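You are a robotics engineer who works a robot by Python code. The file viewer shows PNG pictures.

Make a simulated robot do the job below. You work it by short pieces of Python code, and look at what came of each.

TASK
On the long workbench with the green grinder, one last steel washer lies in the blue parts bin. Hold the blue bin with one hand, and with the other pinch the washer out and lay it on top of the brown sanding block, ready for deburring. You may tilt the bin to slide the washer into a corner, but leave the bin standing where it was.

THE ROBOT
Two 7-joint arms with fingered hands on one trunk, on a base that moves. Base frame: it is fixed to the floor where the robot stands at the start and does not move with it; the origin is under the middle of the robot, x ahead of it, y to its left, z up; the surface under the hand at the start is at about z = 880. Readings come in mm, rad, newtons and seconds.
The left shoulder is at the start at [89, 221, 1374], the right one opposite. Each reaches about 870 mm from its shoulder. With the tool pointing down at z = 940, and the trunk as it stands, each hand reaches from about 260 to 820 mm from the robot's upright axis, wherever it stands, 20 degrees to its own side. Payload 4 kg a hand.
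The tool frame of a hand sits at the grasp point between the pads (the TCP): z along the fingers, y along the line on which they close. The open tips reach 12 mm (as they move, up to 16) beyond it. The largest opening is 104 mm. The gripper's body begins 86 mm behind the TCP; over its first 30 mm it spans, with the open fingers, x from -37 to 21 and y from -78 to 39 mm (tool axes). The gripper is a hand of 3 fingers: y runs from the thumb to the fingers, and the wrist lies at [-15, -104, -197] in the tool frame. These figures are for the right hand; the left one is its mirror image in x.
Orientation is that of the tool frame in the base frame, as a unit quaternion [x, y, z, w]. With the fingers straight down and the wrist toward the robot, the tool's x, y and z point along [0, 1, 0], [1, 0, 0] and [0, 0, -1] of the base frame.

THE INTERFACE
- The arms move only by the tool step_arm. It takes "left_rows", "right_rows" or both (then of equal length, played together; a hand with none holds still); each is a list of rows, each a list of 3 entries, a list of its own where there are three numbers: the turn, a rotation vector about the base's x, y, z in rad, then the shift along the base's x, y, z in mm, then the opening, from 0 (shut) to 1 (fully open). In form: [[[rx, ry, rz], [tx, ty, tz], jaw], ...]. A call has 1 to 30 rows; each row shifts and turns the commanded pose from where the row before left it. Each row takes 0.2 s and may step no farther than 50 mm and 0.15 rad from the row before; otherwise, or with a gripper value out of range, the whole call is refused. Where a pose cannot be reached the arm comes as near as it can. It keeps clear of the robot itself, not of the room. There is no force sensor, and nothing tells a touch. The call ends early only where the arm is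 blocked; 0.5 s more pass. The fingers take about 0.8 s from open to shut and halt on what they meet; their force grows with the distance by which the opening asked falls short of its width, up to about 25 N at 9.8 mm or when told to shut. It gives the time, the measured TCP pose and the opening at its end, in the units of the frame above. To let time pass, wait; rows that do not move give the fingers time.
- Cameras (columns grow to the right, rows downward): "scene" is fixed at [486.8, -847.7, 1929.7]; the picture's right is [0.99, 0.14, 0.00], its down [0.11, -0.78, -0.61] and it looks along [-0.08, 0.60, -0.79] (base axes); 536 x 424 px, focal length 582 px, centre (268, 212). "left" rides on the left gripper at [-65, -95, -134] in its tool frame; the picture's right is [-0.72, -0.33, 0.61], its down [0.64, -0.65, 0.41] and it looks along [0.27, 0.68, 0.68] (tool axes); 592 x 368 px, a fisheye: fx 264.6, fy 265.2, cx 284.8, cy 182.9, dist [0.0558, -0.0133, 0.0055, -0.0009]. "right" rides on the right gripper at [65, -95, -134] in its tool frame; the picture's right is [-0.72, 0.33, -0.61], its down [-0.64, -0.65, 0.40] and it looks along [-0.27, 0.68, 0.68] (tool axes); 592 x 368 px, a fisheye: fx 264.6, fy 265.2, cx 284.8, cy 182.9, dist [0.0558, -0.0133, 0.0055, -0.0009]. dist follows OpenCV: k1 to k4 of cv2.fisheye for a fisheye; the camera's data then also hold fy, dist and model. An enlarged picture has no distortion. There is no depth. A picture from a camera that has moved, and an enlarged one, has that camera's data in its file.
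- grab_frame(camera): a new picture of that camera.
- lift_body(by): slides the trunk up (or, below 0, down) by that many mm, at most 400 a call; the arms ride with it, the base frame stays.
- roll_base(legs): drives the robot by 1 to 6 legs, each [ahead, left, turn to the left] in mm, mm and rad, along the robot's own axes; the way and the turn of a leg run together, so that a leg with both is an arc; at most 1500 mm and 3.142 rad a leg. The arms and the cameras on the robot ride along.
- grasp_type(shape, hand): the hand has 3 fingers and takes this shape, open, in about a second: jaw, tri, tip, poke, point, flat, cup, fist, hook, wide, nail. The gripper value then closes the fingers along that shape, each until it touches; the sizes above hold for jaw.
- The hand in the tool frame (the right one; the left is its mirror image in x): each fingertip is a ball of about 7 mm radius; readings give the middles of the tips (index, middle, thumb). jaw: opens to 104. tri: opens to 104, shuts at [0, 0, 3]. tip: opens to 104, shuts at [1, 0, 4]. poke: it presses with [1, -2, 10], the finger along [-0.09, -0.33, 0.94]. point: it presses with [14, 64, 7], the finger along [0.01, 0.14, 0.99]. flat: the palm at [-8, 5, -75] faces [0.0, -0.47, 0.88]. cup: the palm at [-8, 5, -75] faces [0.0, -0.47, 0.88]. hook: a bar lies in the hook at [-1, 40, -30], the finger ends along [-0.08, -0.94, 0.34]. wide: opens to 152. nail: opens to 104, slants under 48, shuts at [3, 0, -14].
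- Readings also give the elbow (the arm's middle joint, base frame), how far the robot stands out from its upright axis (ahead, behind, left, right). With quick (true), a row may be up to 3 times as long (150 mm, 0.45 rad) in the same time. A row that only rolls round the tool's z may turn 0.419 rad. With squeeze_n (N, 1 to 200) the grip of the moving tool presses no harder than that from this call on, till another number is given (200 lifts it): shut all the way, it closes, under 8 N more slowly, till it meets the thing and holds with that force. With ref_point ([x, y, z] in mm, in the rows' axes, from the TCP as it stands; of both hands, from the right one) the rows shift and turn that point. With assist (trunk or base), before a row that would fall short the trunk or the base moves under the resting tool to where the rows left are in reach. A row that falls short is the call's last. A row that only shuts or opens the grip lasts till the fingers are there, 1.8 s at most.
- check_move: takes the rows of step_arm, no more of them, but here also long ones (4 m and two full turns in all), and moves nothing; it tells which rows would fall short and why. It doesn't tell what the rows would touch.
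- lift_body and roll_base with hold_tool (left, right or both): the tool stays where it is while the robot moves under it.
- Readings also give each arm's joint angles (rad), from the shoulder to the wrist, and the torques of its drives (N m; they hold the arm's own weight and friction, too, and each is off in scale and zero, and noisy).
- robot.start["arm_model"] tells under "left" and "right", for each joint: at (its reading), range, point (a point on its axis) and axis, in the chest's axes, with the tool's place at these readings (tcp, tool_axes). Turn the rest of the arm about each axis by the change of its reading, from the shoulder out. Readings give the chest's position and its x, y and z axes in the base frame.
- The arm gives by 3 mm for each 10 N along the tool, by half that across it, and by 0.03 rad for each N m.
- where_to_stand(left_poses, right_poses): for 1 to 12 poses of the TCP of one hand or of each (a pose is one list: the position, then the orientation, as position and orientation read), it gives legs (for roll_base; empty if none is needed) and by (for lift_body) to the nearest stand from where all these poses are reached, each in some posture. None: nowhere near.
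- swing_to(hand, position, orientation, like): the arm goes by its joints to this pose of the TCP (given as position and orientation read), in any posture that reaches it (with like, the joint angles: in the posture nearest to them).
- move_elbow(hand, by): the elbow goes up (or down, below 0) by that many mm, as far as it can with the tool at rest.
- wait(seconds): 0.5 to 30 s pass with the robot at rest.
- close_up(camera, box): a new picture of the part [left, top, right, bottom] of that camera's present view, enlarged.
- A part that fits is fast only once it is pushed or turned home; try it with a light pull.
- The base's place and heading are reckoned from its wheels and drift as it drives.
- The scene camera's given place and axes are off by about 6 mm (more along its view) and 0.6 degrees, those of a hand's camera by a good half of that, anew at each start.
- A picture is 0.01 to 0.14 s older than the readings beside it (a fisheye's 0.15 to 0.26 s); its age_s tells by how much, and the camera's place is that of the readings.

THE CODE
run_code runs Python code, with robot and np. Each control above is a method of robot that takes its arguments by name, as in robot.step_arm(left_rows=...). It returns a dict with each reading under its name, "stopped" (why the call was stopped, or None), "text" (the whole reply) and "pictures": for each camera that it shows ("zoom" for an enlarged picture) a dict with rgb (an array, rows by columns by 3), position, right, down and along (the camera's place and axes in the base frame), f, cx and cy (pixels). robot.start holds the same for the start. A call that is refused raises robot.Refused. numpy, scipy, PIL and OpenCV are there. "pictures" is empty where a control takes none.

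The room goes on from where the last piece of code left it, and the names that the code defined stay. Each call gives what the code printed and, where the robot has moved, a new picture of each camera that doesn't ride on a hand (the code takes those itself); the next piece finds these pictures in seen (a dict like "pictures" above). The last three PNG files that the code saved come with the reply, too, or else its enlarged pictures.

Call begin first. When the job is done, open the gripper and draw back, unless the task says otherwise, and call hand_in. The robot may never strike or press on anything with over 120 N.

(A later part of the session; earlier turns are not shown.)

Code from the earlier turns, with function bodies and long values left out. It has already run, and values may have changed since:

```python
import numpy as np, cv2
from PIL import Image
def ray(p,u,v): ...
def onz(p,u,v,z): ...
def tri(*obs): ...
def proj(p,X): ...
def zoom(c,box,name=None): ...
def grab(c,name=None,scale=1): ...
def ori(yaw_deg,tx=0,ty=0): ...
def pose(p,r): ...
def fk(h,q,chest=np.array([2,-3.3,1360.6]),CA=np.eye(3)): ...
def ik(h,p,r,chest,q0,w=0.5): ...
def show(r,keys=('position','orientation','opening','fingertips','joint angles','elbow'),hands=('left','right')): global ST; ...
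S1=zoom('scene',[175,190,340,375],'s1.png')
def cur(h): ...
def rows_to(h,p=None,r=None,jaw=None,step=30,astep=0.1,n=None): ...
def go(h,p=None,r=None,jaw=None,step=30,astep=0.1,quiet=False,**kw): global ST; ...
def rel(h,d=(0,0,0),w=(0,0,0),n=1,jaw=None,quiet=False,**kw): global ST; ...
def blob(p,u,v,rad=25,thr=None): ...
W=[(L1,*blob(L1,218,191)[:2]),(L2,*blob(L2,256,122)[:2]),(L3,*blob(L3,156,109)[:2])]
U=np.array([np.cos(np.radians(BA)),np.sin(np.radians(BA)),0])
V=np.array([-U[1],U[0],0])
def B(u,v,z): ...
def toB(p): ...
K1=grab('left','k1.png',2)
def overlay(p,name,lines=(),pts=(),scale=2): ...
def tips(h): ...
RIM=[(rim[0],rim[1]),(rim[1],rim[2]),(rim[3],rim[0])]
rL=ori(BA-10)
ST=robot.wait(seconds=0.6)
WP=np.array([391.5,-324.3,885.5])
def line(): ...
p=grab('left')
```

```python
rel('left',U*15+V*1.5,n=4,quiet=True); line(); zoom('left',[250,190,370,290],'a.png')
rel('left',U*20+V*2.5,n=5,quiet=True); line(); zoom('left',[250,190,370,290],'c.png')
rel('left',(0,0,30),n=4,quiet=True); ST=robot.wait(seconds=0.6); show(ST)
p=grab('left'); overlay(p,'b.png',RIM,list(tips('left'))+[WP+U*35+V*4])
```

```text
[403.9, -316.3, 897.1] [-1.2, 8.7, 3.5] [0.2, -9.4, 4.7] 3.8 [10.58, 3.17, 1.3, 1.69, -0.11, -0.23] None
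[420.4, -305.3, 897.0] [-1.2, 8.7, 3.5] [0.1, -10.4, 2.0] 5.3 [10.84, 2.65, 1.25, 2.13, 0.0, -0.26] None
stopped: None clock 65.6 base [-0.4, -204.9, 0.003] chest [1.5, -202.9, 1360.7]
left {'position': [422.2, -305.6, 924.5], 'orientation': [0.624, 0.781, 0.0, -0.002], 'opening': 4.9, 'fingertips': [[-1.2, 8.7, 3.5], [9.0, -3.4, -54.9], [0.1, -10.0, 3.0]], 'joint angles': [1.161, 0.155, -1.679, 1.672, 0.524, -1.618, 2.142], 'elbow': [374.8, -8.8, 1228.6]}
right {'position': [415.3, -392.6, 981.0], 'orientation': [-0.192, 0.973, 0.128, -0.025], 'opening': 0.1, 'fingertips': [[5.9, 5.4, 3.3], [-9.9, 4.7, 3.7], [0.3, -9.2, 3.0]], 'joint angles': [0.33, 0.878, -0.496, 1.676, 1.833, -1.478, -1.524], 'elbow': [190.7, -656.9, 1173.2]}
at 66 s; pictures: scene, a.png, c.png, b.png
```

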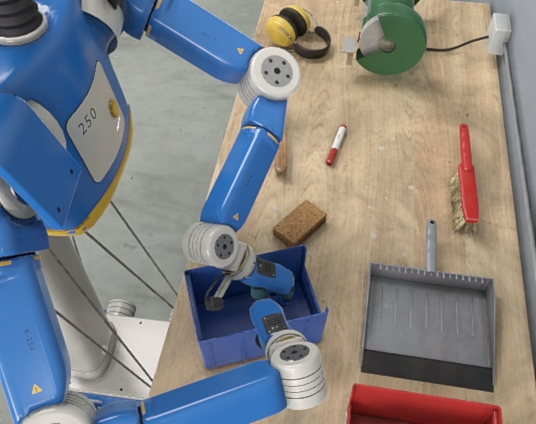

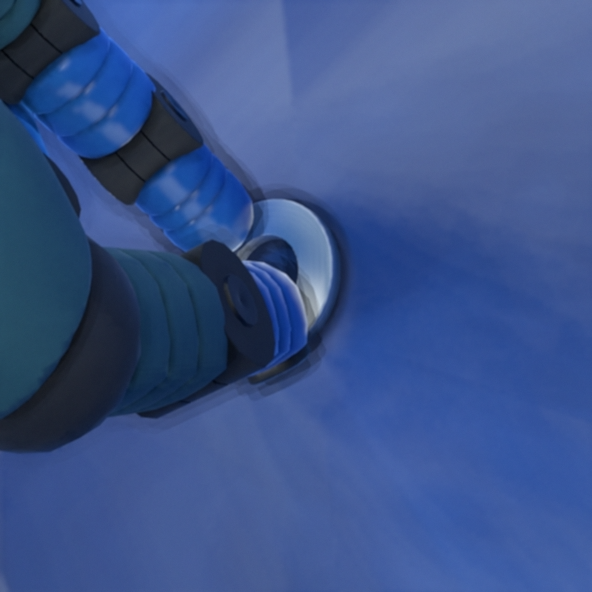

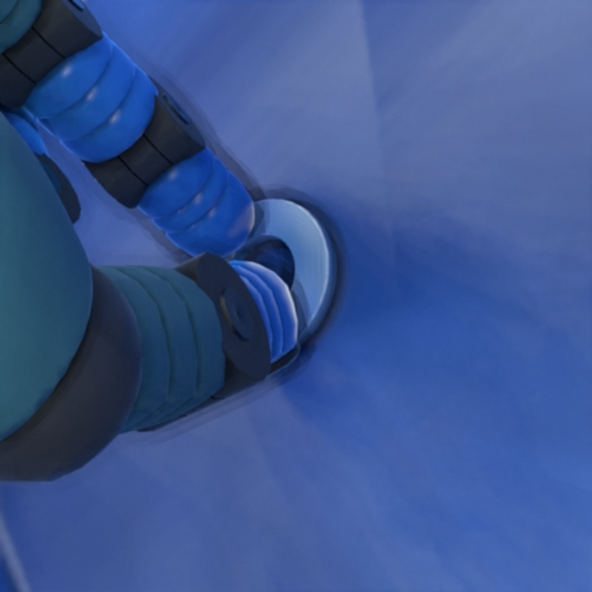

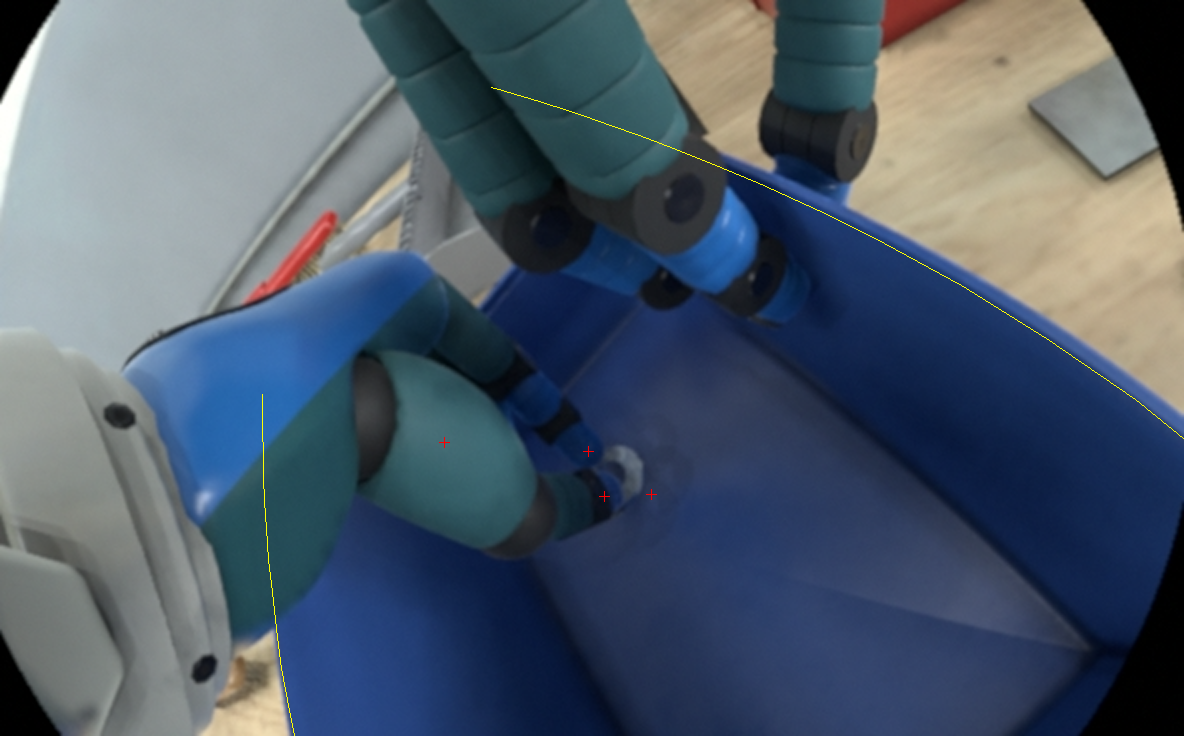

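```python
Z1=zoom('left',[265,200,355,275],'a.png')
Z2=zoom('left',[250,190,370,290],'b.png')
zoom('scene',[230,255,320,335],'c.png');
print(ST['left_opening'],ST['left_fingertips'])
```

```text
4.9 [[-1.2, 8.7, 3.5], [9.0, -3.4, -54.9], [0.1, -10.0, 3.0]]
at 66 s; pictures: a.png, b.png, c.png
```

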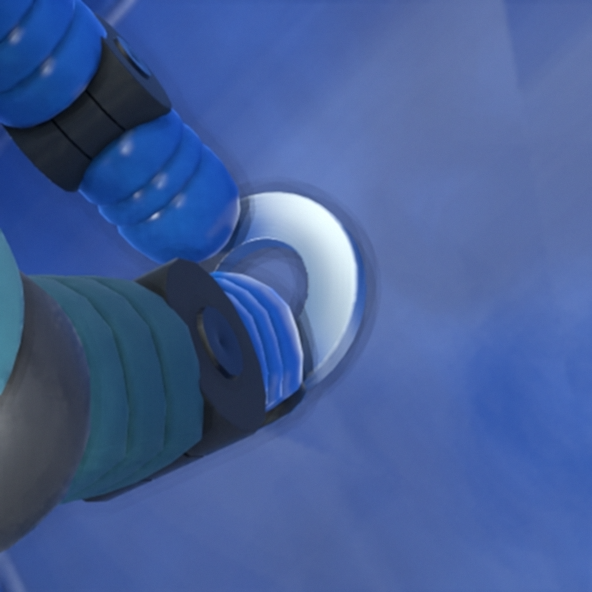

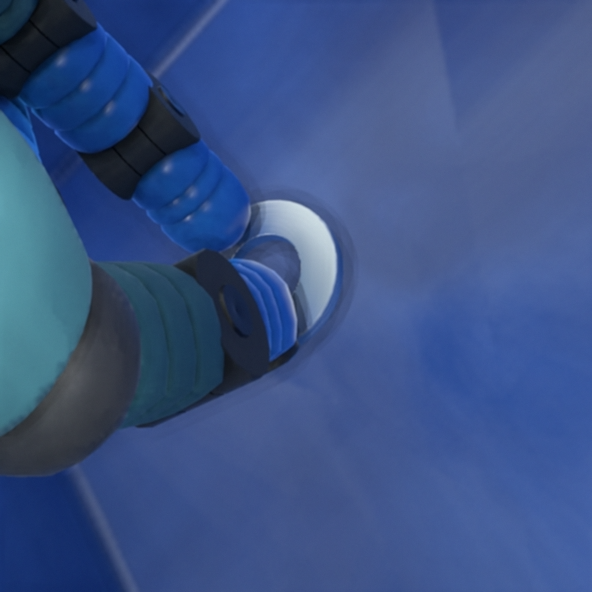

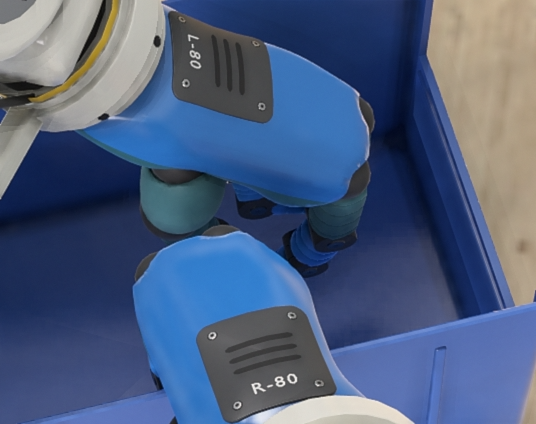

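```python
rel('left',(0,0,-23),n=4,quiet=True); line(); zoom('left',[250,190,370,290],'a.png')
rel('left',jaw=0.0,squeeze_n=4,quiet=True); line()
ST=robot.wait(seconds=1.0); line(); zoom('left',[250,190,370,290],'b.png')
rel('left',(0,0,24),n=4,quiet=True); ST=robot.wait(seconds=1.0); line(); zoom('left',[250,190,370,290],'c.png');
```

```text
[422.0, -306.0, 900.1] [-2.5, 8.6, 3.8] [0.1, -10.0, 3.0] 6.4 [11.68, 1.8, 2.59, 3.73, -0.37, -0.18] None
[421.8, -306.1, 900.2] [-1.5, 8.8, 4.3] [0.1, -10.0, 3.0] 6.3 [11.95, 2.22, 2.68, 3.19, -0.37, -0.27] None
[421.9, -306.1, 900.2] [-1.3, 10.0, 4.4] [-0.3, -9.1, 3.5] 5.3 [11.63, 1.96, 2.3, 3.39, -0.37, -0.26] None
[421.6, -307.4, 924.4] [-1.3, 10.0, 4.4] [-0.3, -9.1, 3.5] 5.3 [11.88, 2.04, 2.55, 3.71, -0.38, -0.27] None
at 71 s; pictures: scene, a.png, b.png, c.png
```

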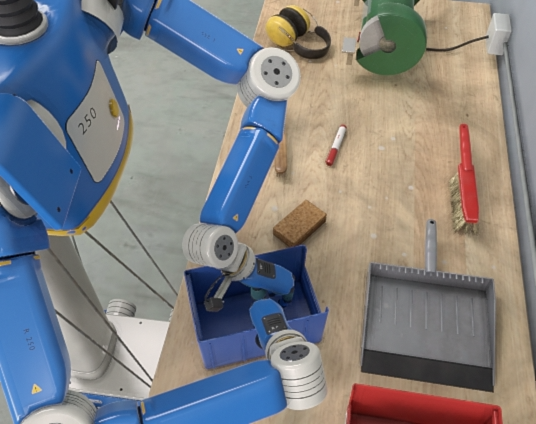

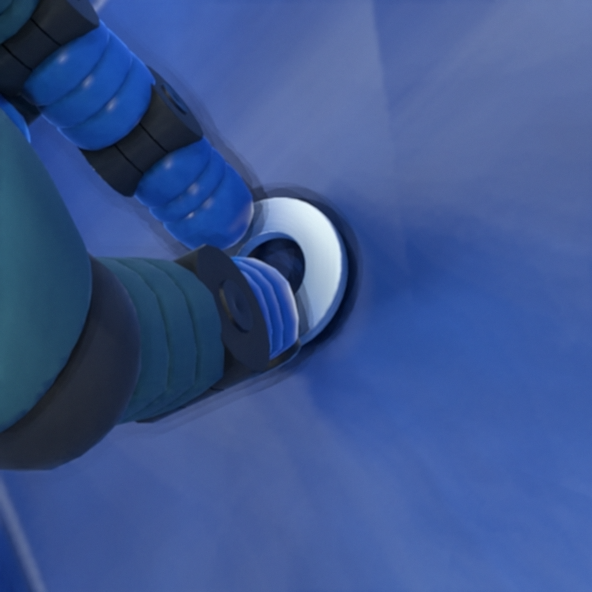

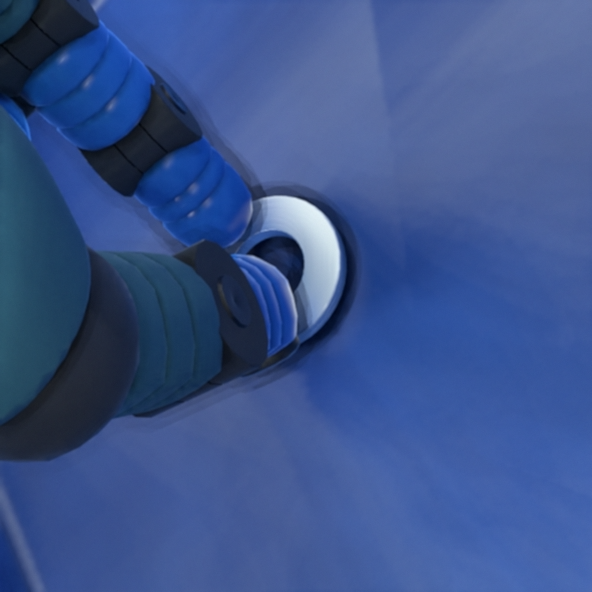

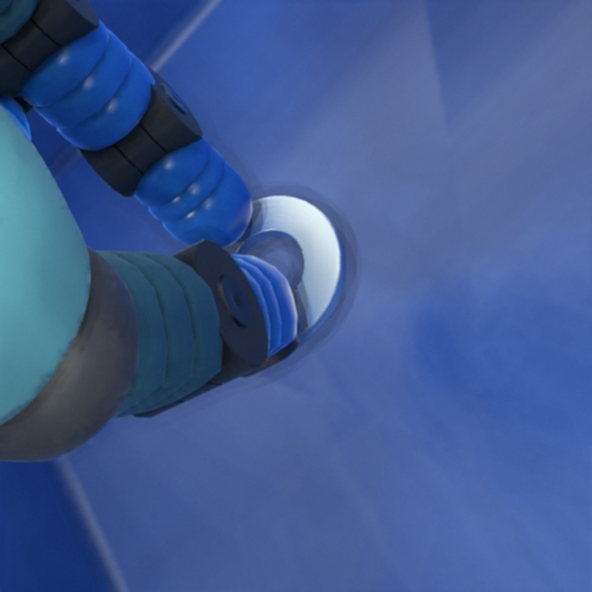

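```python
go('left',B(22,16,955),step=8,quiet=True); line()
go('left',B(22,20,1040),step=8); ST=robot.wait(seconds=0.5)
zoom('left',[250,190,370,290],'a.png'); grab('left','b.png',2); zoom('right',[290,50,470,200],'c.png');
```

```text
[405.6, -299.5, 955.4] [-1.3, 10.0, 4.4] [-0.3, -9.1, 3.5] 5.3 [11.61, 2.0, 2.45, 3.11, -0.36, -0.28] None
stopped: None clock 75.5 base [-0.4, -204.9, 0.003] chest [3.0, -202.9, 1360.3]
left {'position': [400.3, -296.3, 1041.8], 'orientation': [0.625, 0.781, 0.0, -0.002], 'opening': 5.3, 'fingertips': [[-1.3, 10.0, 4.4], [8.9, -3.1, -55.4], [-0.3, -9.1, 3.5]], 'joint angles': [1.326, 0.248, -1.525, 1.969, 0.723, -1.833, 2.183], 'elbow': [396.8, -2.0, 1290.4]}
at 76 s; pictures: scene, a.png, b.png, c.png
```

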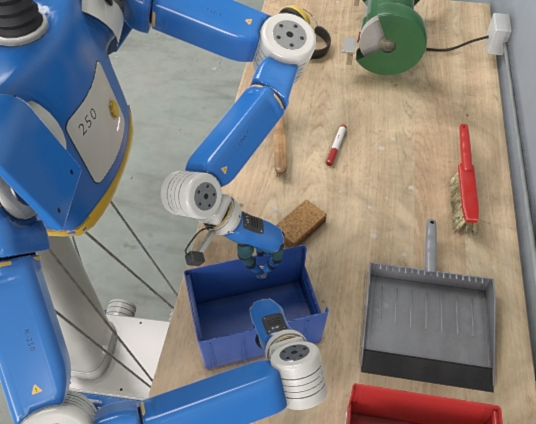

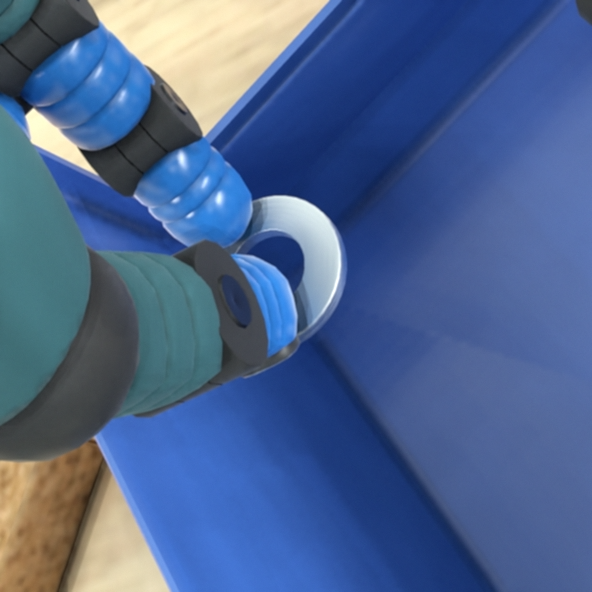

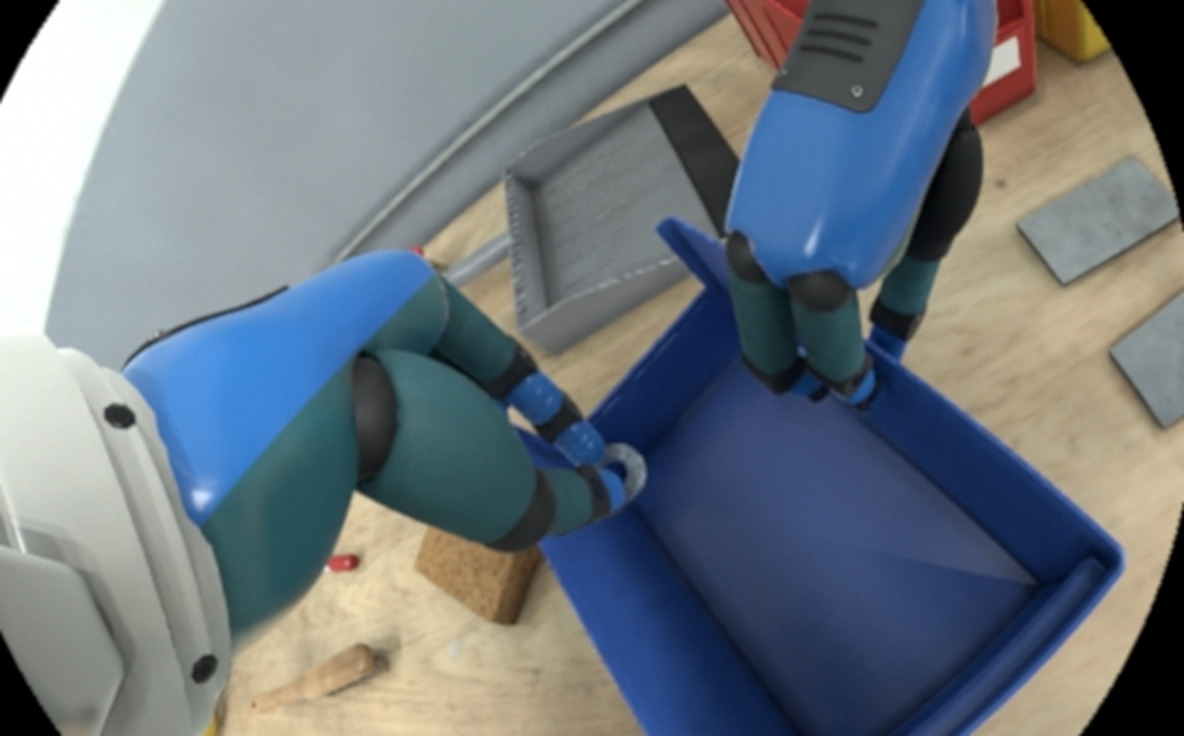

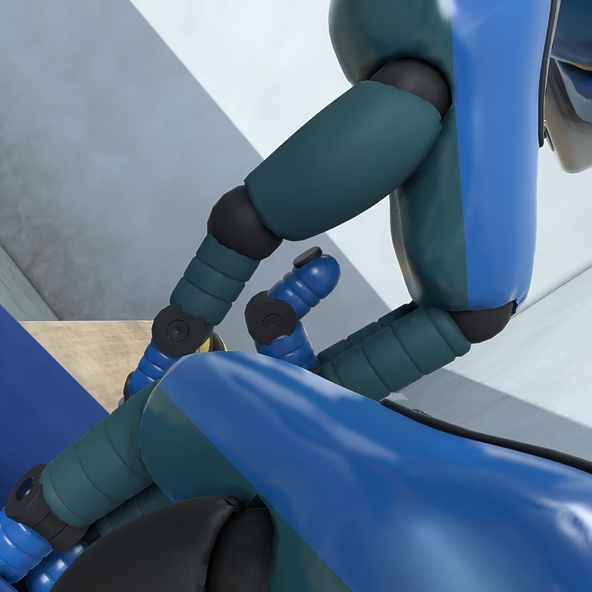

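```python
rows=rows_to('left',[450,-82,1035],step=12)
print(robot.check_move(left_rows=rows+[[[0,0,0],[0,0,-40],0]]*3)['text'])
go('left',[440,-130,1035],step=12,quiet=True); line()
go('left',[450,-81,1000],step=10,quiet=True); line(); ST=robot.wait(seconds=0.6)
K2=grab('left')
go('left',[450,-81,960],step=8); ST=robot.wait(seconds=0.6)
blk=[np.array(x) for x in ([507.2,-56.8,909],[439.5,-143.6,909],[395.2,-107.4,909],[458.5,-24.3,909])]
BL=[(blk[i],blk[(i+1)%4]) for i in range(4)]
K3=grab('left'); overlay(K3,'b.png',BL,[np.mean(blk,0)]); overlay(K2,'a.png',BL,[np.mean(blk,0)])
zoom('scene',[240,140,360,260],'c.png');
```

```text
every row is in reach
left fingertips at the last pose, as now bent (base frame): [[461.0, -79.0, 908.0], [446.0, -72.0, 967.0], [442.0, -82.0, 909.0]]
[441.6, -127.7, 1032.4] [-1.3, 10.0, 4.4] [-0.3, -9.1, 3.5] 5.3 [12.01, 5.14, 2.62, 2.71, -0.37, -0.13] None
[450.0, -81.6, 1001.0] [-1.3, 10.0, 4.4] [-0.3, -9.1, 3.5] 5.3 [11.76, 5.1, 1.98, 3.08, -0.39, -0.17] None
stopped: None clock 83.2 base [-0.4, -204.9, 0.003] chest [2.9, -201.4, 1364.9]
left {'position': [450.3, -82.0, 960.1], 'orientation': [0.625, 0.781, -0.001, -0.002], 'opening': 5.3, 'fingertips': [[-1.3, 10.0, 4.4], [8.9, -3.1, -55.4], [-0.3, -9.1, 3.5]], 'joint angles': [1.114, 0.869, -1.717, 2.166, 0.387, -1.431, 2.047], 'elbow': [341.3, 200.8, 1297.5]}
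at 84 s; pictures: scene, b.png, a.png, c.png
```

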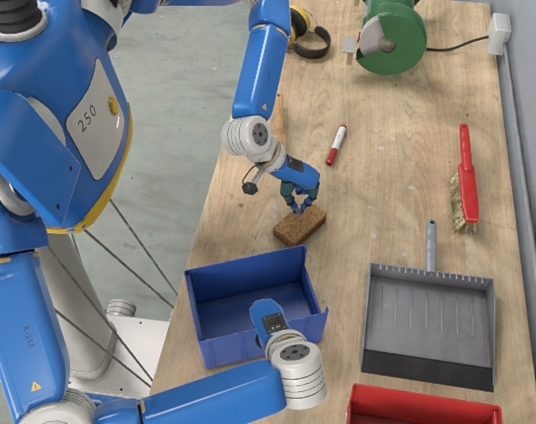

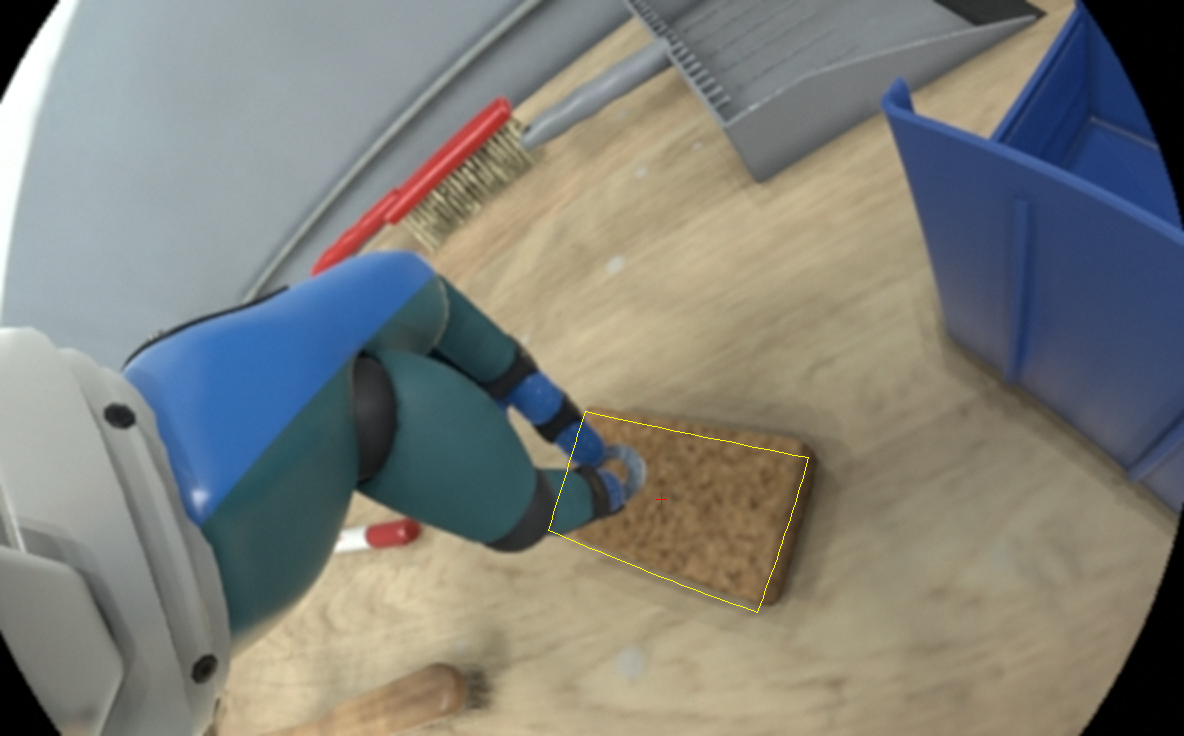

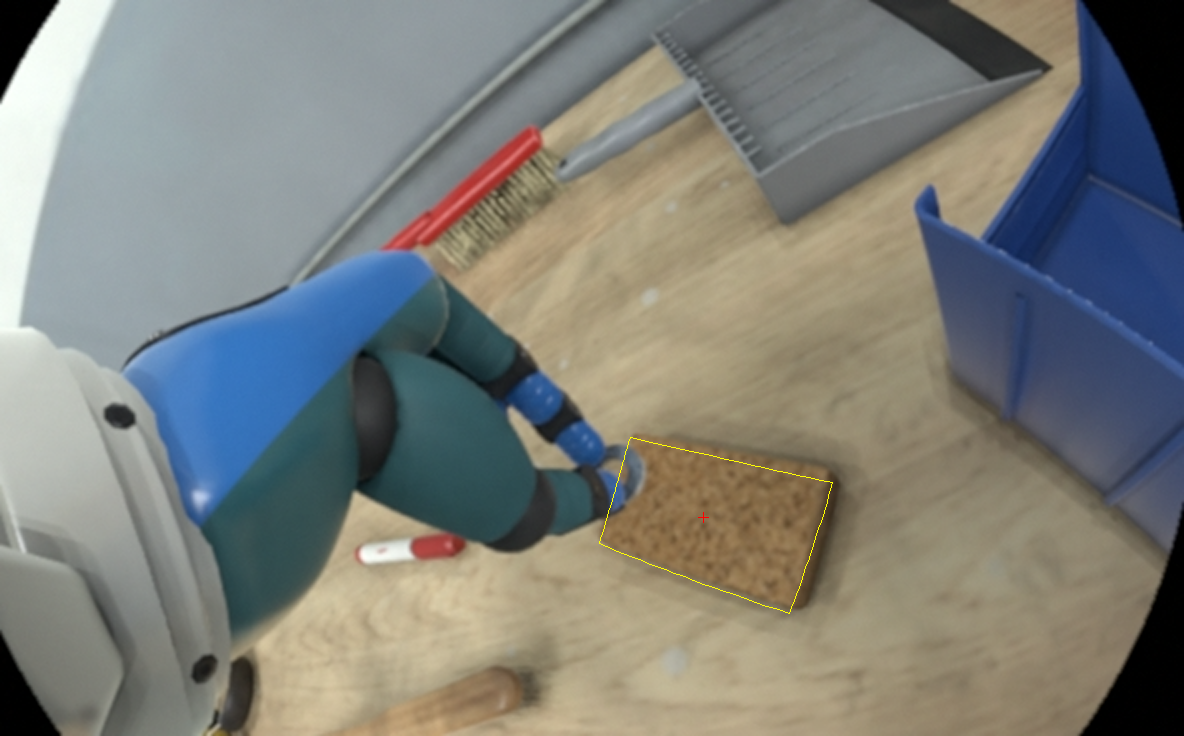

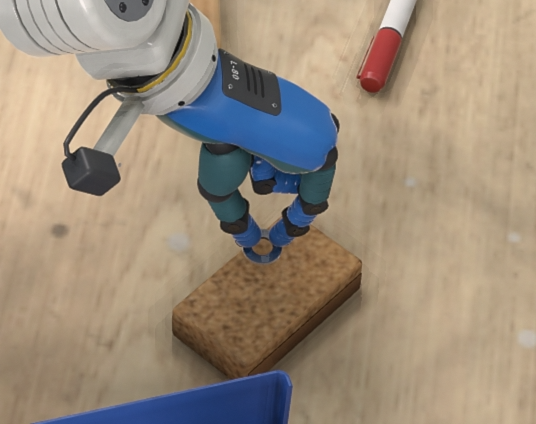

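```python
print(tri((K1,430,174),(K2,414,234),(K3,402.5,220.5)))
print(tri((K1,446,222),(K2,397,301.5),(K3,381,299)))
go('left',[451,-82,933],step=8,quiet=True); line()
zoom('scene',[260,180,340,260],'a.png'); zoom('left',[250,190,370,290],'b.png');
```

```text
(array([ 446.19 , -144.446,  905.212]), [1.5, 0.8, 0.8])
(array([ 399.036, -108.669,  900.258]), [1.5, 0.3, 1.3])
[452.6, -82.0, 932.7] [-1.3, 10.0, 4.4] [-0.3, -9.1, 3.5] 5.3 [11.24, 4.8, 1.69, 3.68, -0.47, -0.19] None
at 85 s; pictures: scene, a.png, b.png
```

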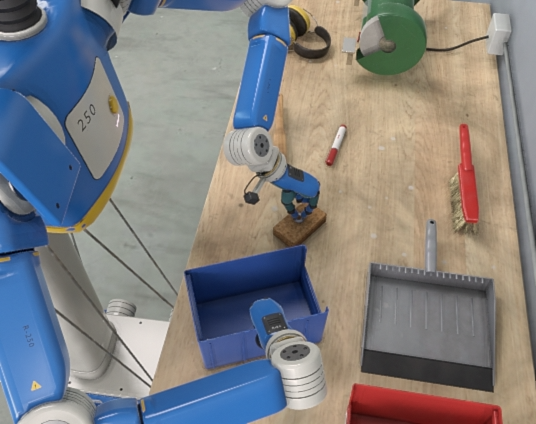

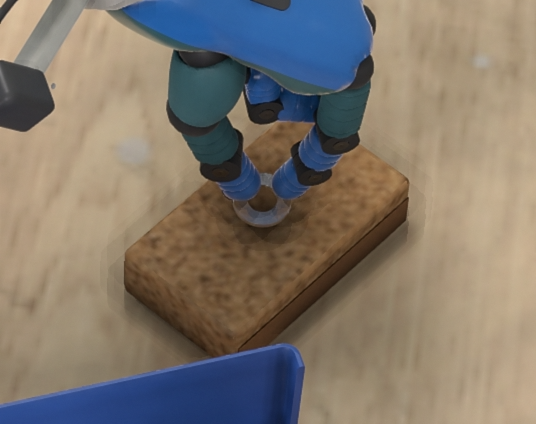

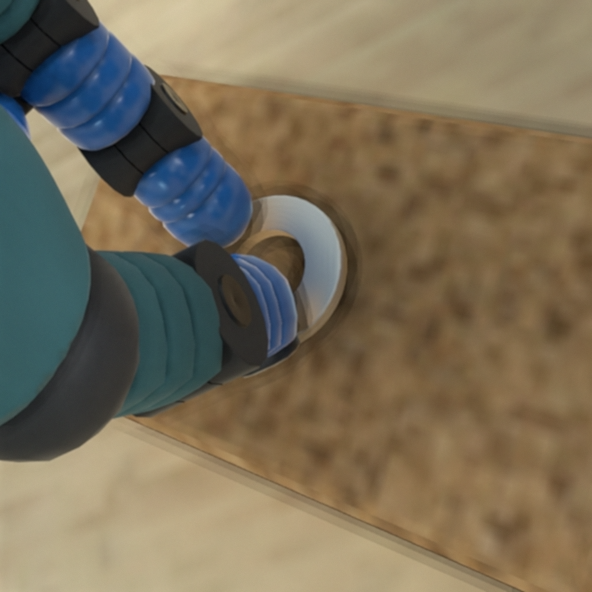

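```python
t0=np.array(ST['left_joint torques'])
base=[]
for i in range(12):
    rel('left',(0,0,-1.5),quiet=True); line()
    t=np.array(ST['left_joint torques'])
    if t[4]-(-0.42)>0.17: print('touch'); break
zoom('scene',[260,180,340,260],'a.png'); zoom('left',[250,190,370,290],'b.png');
```

```text
[452.2, -81.5, 930.4] [-1.3, 10.0, 4.4] [-0.3, -9.1, 3.5] 5.3 [11.32, 4.3, 1.81, 3.33, -0.44, -0.16] None
[451.5, -82.0, 928.9] [-1.3, 10.0, 4.4] [-0.3, -9.1, 3.5] 5.3 [11.44, 4.69, 1.86, 3.71, -0.43, -0.19] None
[450.1, -81.7, 927.8] [-1.3, 10.0, 4.4] [-0.3, -9.1, 3.5] 5.3 [11.32, 5.35, 2.25, 3.18, -0.44, -0.13] None
[451.4, -81.8, 926.6] [-1.3, 10.0, 4.4] [-0.3, -9.1, 3.5] 5.3 [11.55, 4.61, 2.1, 3.18, -0.45, -0.17] None
[450.8, -82.2, 924.5] [-1.3, 10.0, 4.4] [-0.3, -9.1, 3.5] 5.3 [11.63, 4.77, 2.18, 3.57, -0.46, -0.15] None
[451.1, -83.0, 924.9] [-1.3, 10.0, 4.4] [-0.3, -9.1, 3.5] 5.3 [11.19, 4.45, 1.79, 3.9, -0.42, -0.24] None
[451.8, -82.0, 923.9] [-1.3, 10.0, 4.4] [-0.3, -9.1, 3.5] 5.3 [10.63, 4.62, 1.38, 3.25, -0.26, -0.09] None
[450.3, -83.1, 922.6] [-1.3, 10.0, 4.4] [-0.3, -9.1, 3.5] 5.3 [10.07, 5.12, 1.17, 2.97, 0.1, 0.26] None
touch
at 89 s; pictures: scene, a.png, b.png
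```

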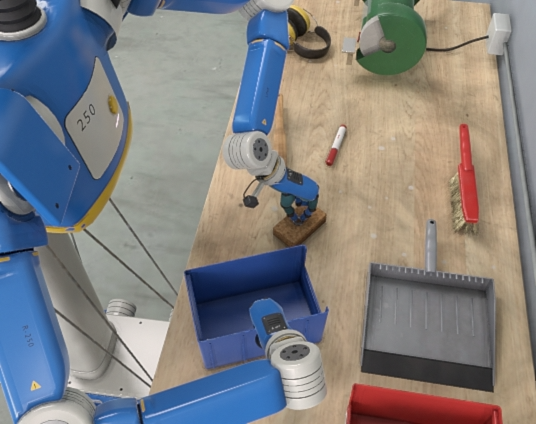

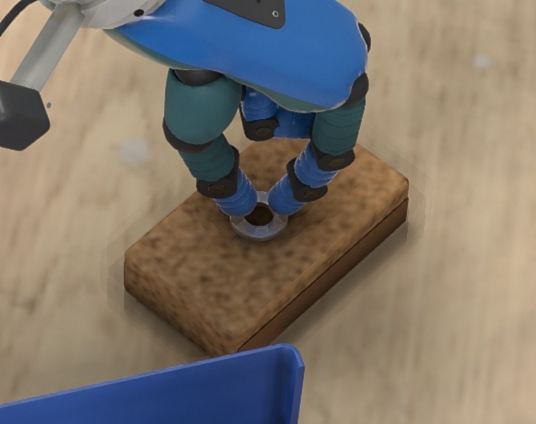

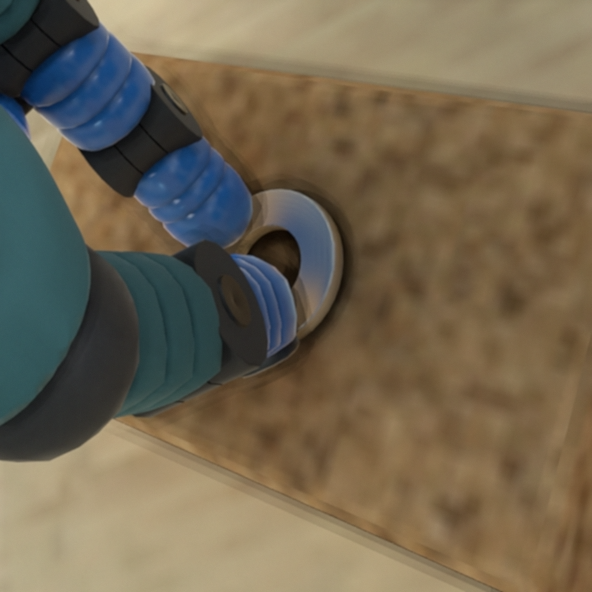

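```python
rel('left',(0,0,1.5),quiet=True); line()
rel('left',jaw=12/104,quiet=True); line()
rel('left',(0,0,2),jaw=22/104,quiet=True); line()
zoom('left',[250,190,370,290],'a.png')
rel('left',(0,0,24),n=4,quiet=True); line()
rel('left',(0,0,50),n=3,quiet=True); ST=robot.wait(seconds=0.6); line()
zoom('scene',[260,180,340,260],'c.png'); grab('left','b.png',2);
```

```text
[450.6, -83.0, 923.8] [-2.0, 9.0, 3.9] [-0.3, -9.1, 3.5] 5.3 [10.39, 5.49, 1.19, 3.89, -0.08, -0.12] None
[451.4, -82.4, 923.1] [-0.7, 14.5, 4.0] [0.5, -15.3, 2.9] 12.8 [11.24, 4.72, 1.77, 3.98, -0.34, -0.14] None
[451.3, -82.6, 924.9] [0.2, 18.1, 4.1] [-0.6, -21.1, 2.8] 22.8 [11.88, 5.17, 1.88, 3.8, -0.43, -0.21] None
[449.4, -80.2, 949.1] [0.2, 18.1, 4.1] [-1.8, -19.5, 2.9] 22.8 [11.52, 5.59, 2.21, 4.07, -0.44, -0.34] None
[451.1, -79.6, 998.4] [0.2, 18.1, 4.1] [-1.8, -19.5, 2.9] 22.8 [11.44, 4.93, 1.9, 3.17, -0.37, -0.17] None
at 94 s; pictures: scene, a.png, c.png, b.png
```

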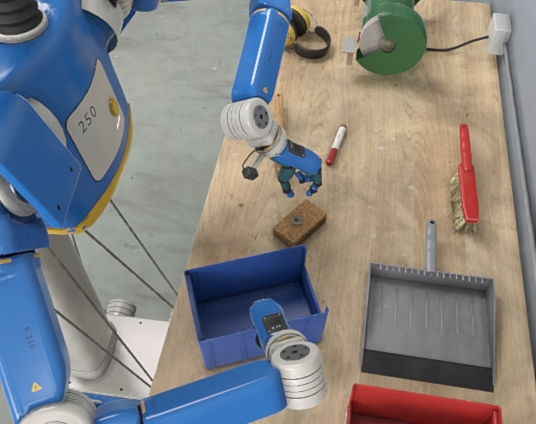

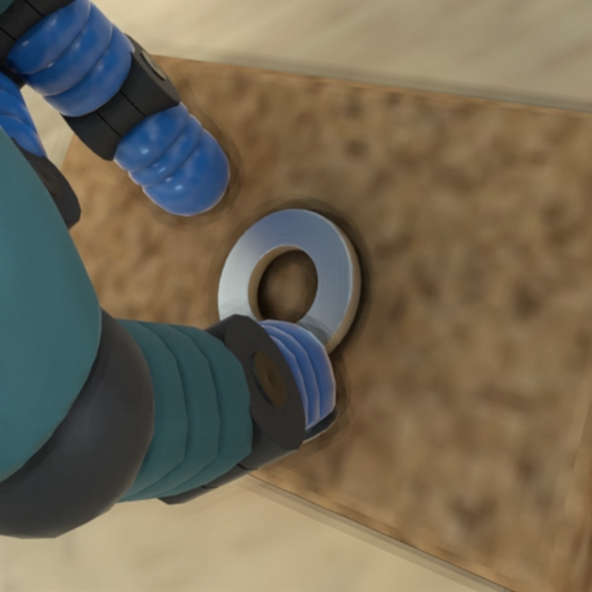

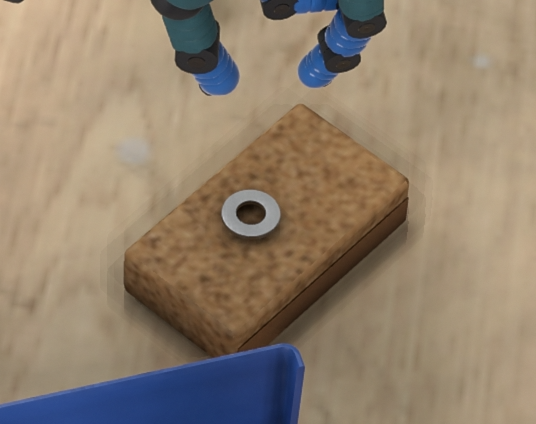

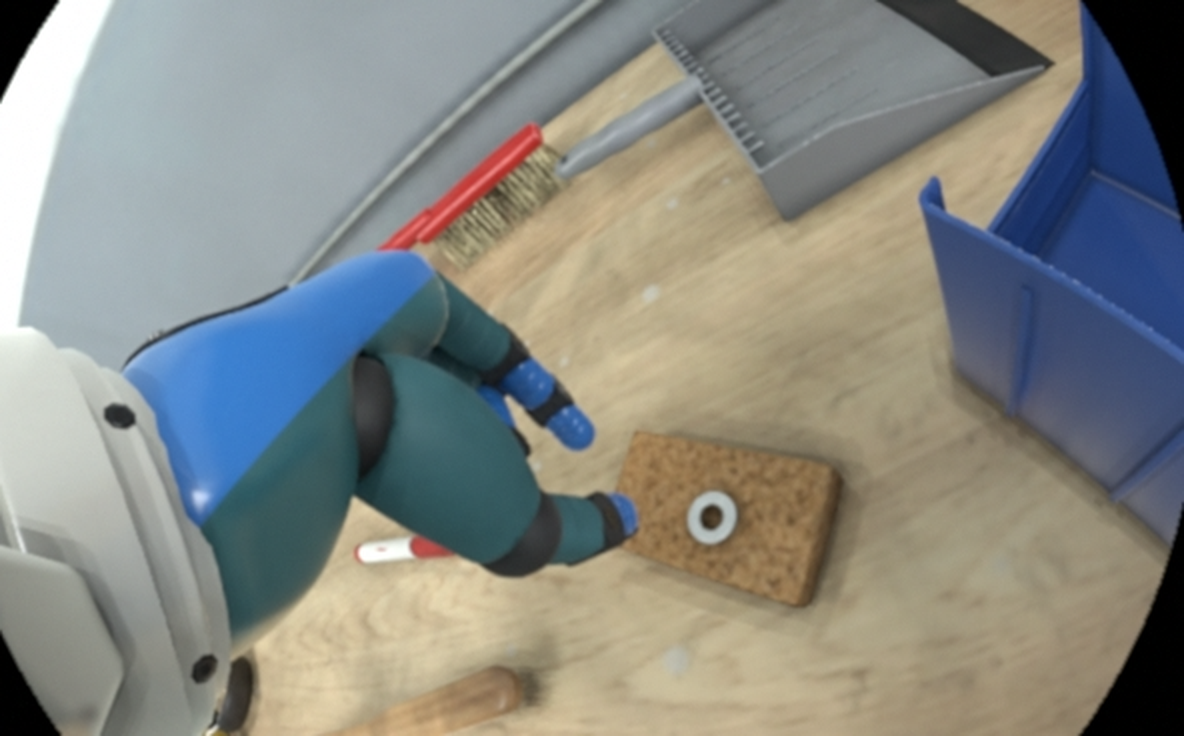

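```python
rel('right',jaw=0.2,quiet=True); rel('right',jaw=0.5,quiet=True); print(ST['right_opening'])
rel('right',(0,0,60),n=5,quiet=True)
rel('right',(0,0,90),n=4,quiet=True)
rows=rows_to('right',[400,-600,1150],ori(70),jaw=1.0); print(robot.check_move(right_rows=rows)['text'])
go('right',[400,-600,1150],ori(70),jaw=1.0)
rows=rows_to('left',[460,-20,1140],ori(0),jaw=1.0); print(robot.check_move(left_rows=rows)['text'])
go('left',[460,-20,1140],ori(0),jaw=1.0)
ST=robot.wait(seconds=2)
S9=zoom('scene',[175,190,340,375],'a.png')
Image.fromarray((S9['rgb']//2+S1['rgb']//2)).save('b.png')
grab('left','c.png',2);
```

```text
50.9
every row is in reach
right fingertips at the last pose, as now bent (base frame): [[404.0, -569.0, 1144.0], [420.0, -575.0, 1144.0], [387.0, -634.0, 1145.0]]
stopped: None clock 101.9 base [-0.4, -204.8, 0.003] chest [2.3, -202.2, 1362.1]
right {'position': [397.9, -600.9, 1150.7], 'orientation': [0.172, 0.985, 0.001, -0.002], 'opening': 103.6, 'fingertips': [[6.2, 58.7, 3.5], [-11.3, 58.5, 4.8], [-0.9, -58.5, 2.0]], 'joint angles': [-0.244, 1.398, 0.309, 1.911, 1.993, -1.347, -1.037], 'elbow': [57.8, -744.3, 1316.0]}
every row is in reach
left fingertips at the last pose, as now bent (base frame): [[478.0, -23.0, 1137.0], [456.0, -14.0, 1188.0], [441.0, -24.0, 1138.0]]
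stopped: None clock 103.6 base [-0.4, -204.9, 0.003] chest [3.4, -200.9, 1364.2]
left {'position': [460.1, -23.5, 1145.1], 'orientation': [0.709, 0.705, 0.0, 0.002], 'opening': 98.6, 'fingertips': [[-0.3, 57.7, 2.7], [8.5, -3.4, -47.1], [0.1, -60.6, 1.8]], 'joint angles': [1.408, 1.395, -1.517, 2.471, 0.833, -1.213, 1.588], 'elbow': [262.4, 287.2, 1435.5]}
at 106 s; pictures: scene, a.png, b.png, c.png
```

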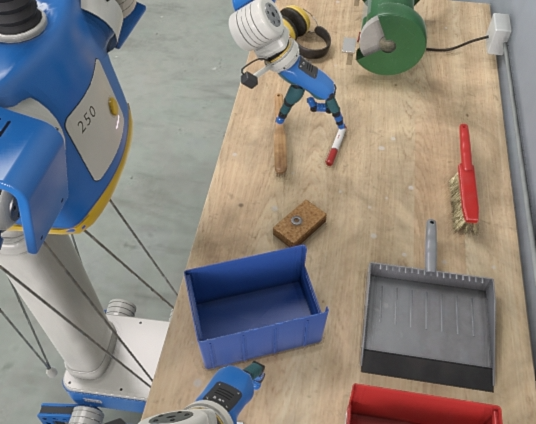

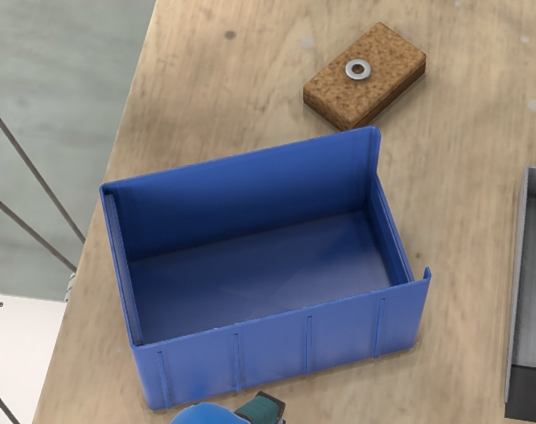

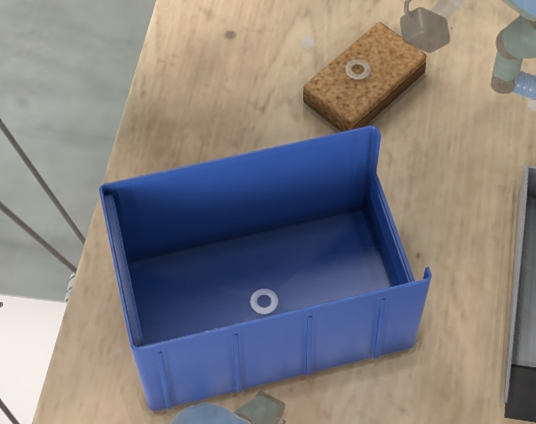

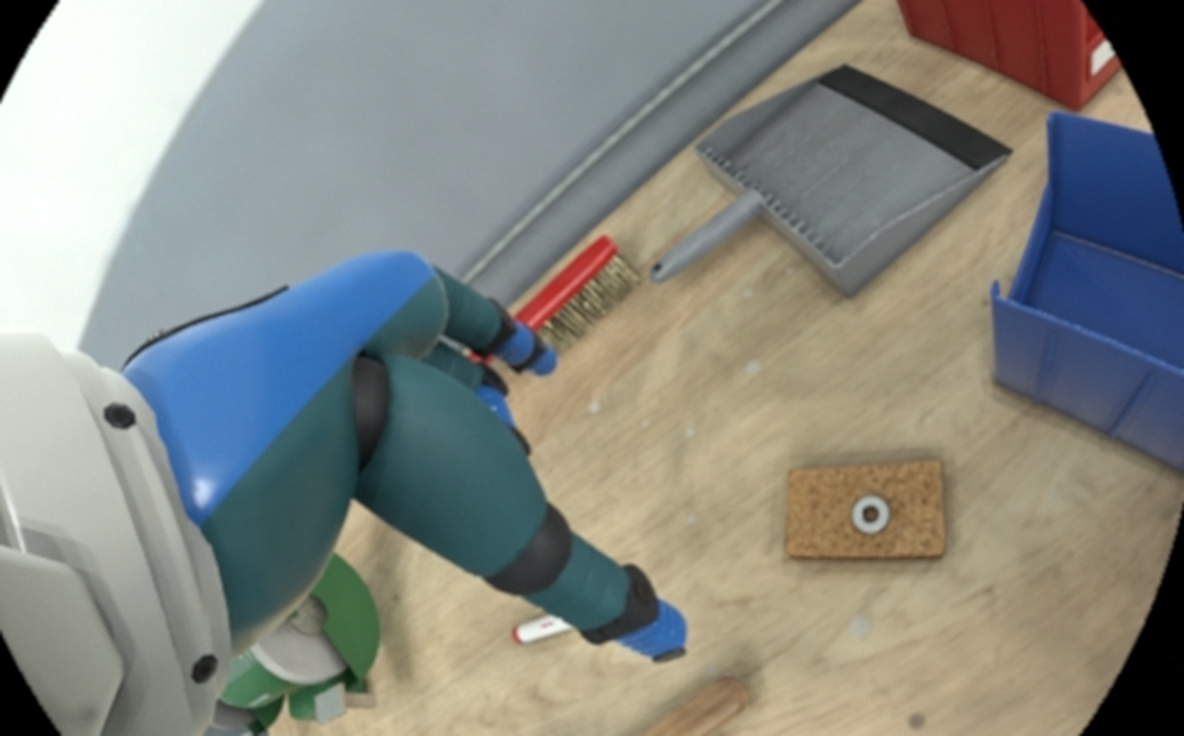

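Request:
hand_in()

```text
Handed in.
```

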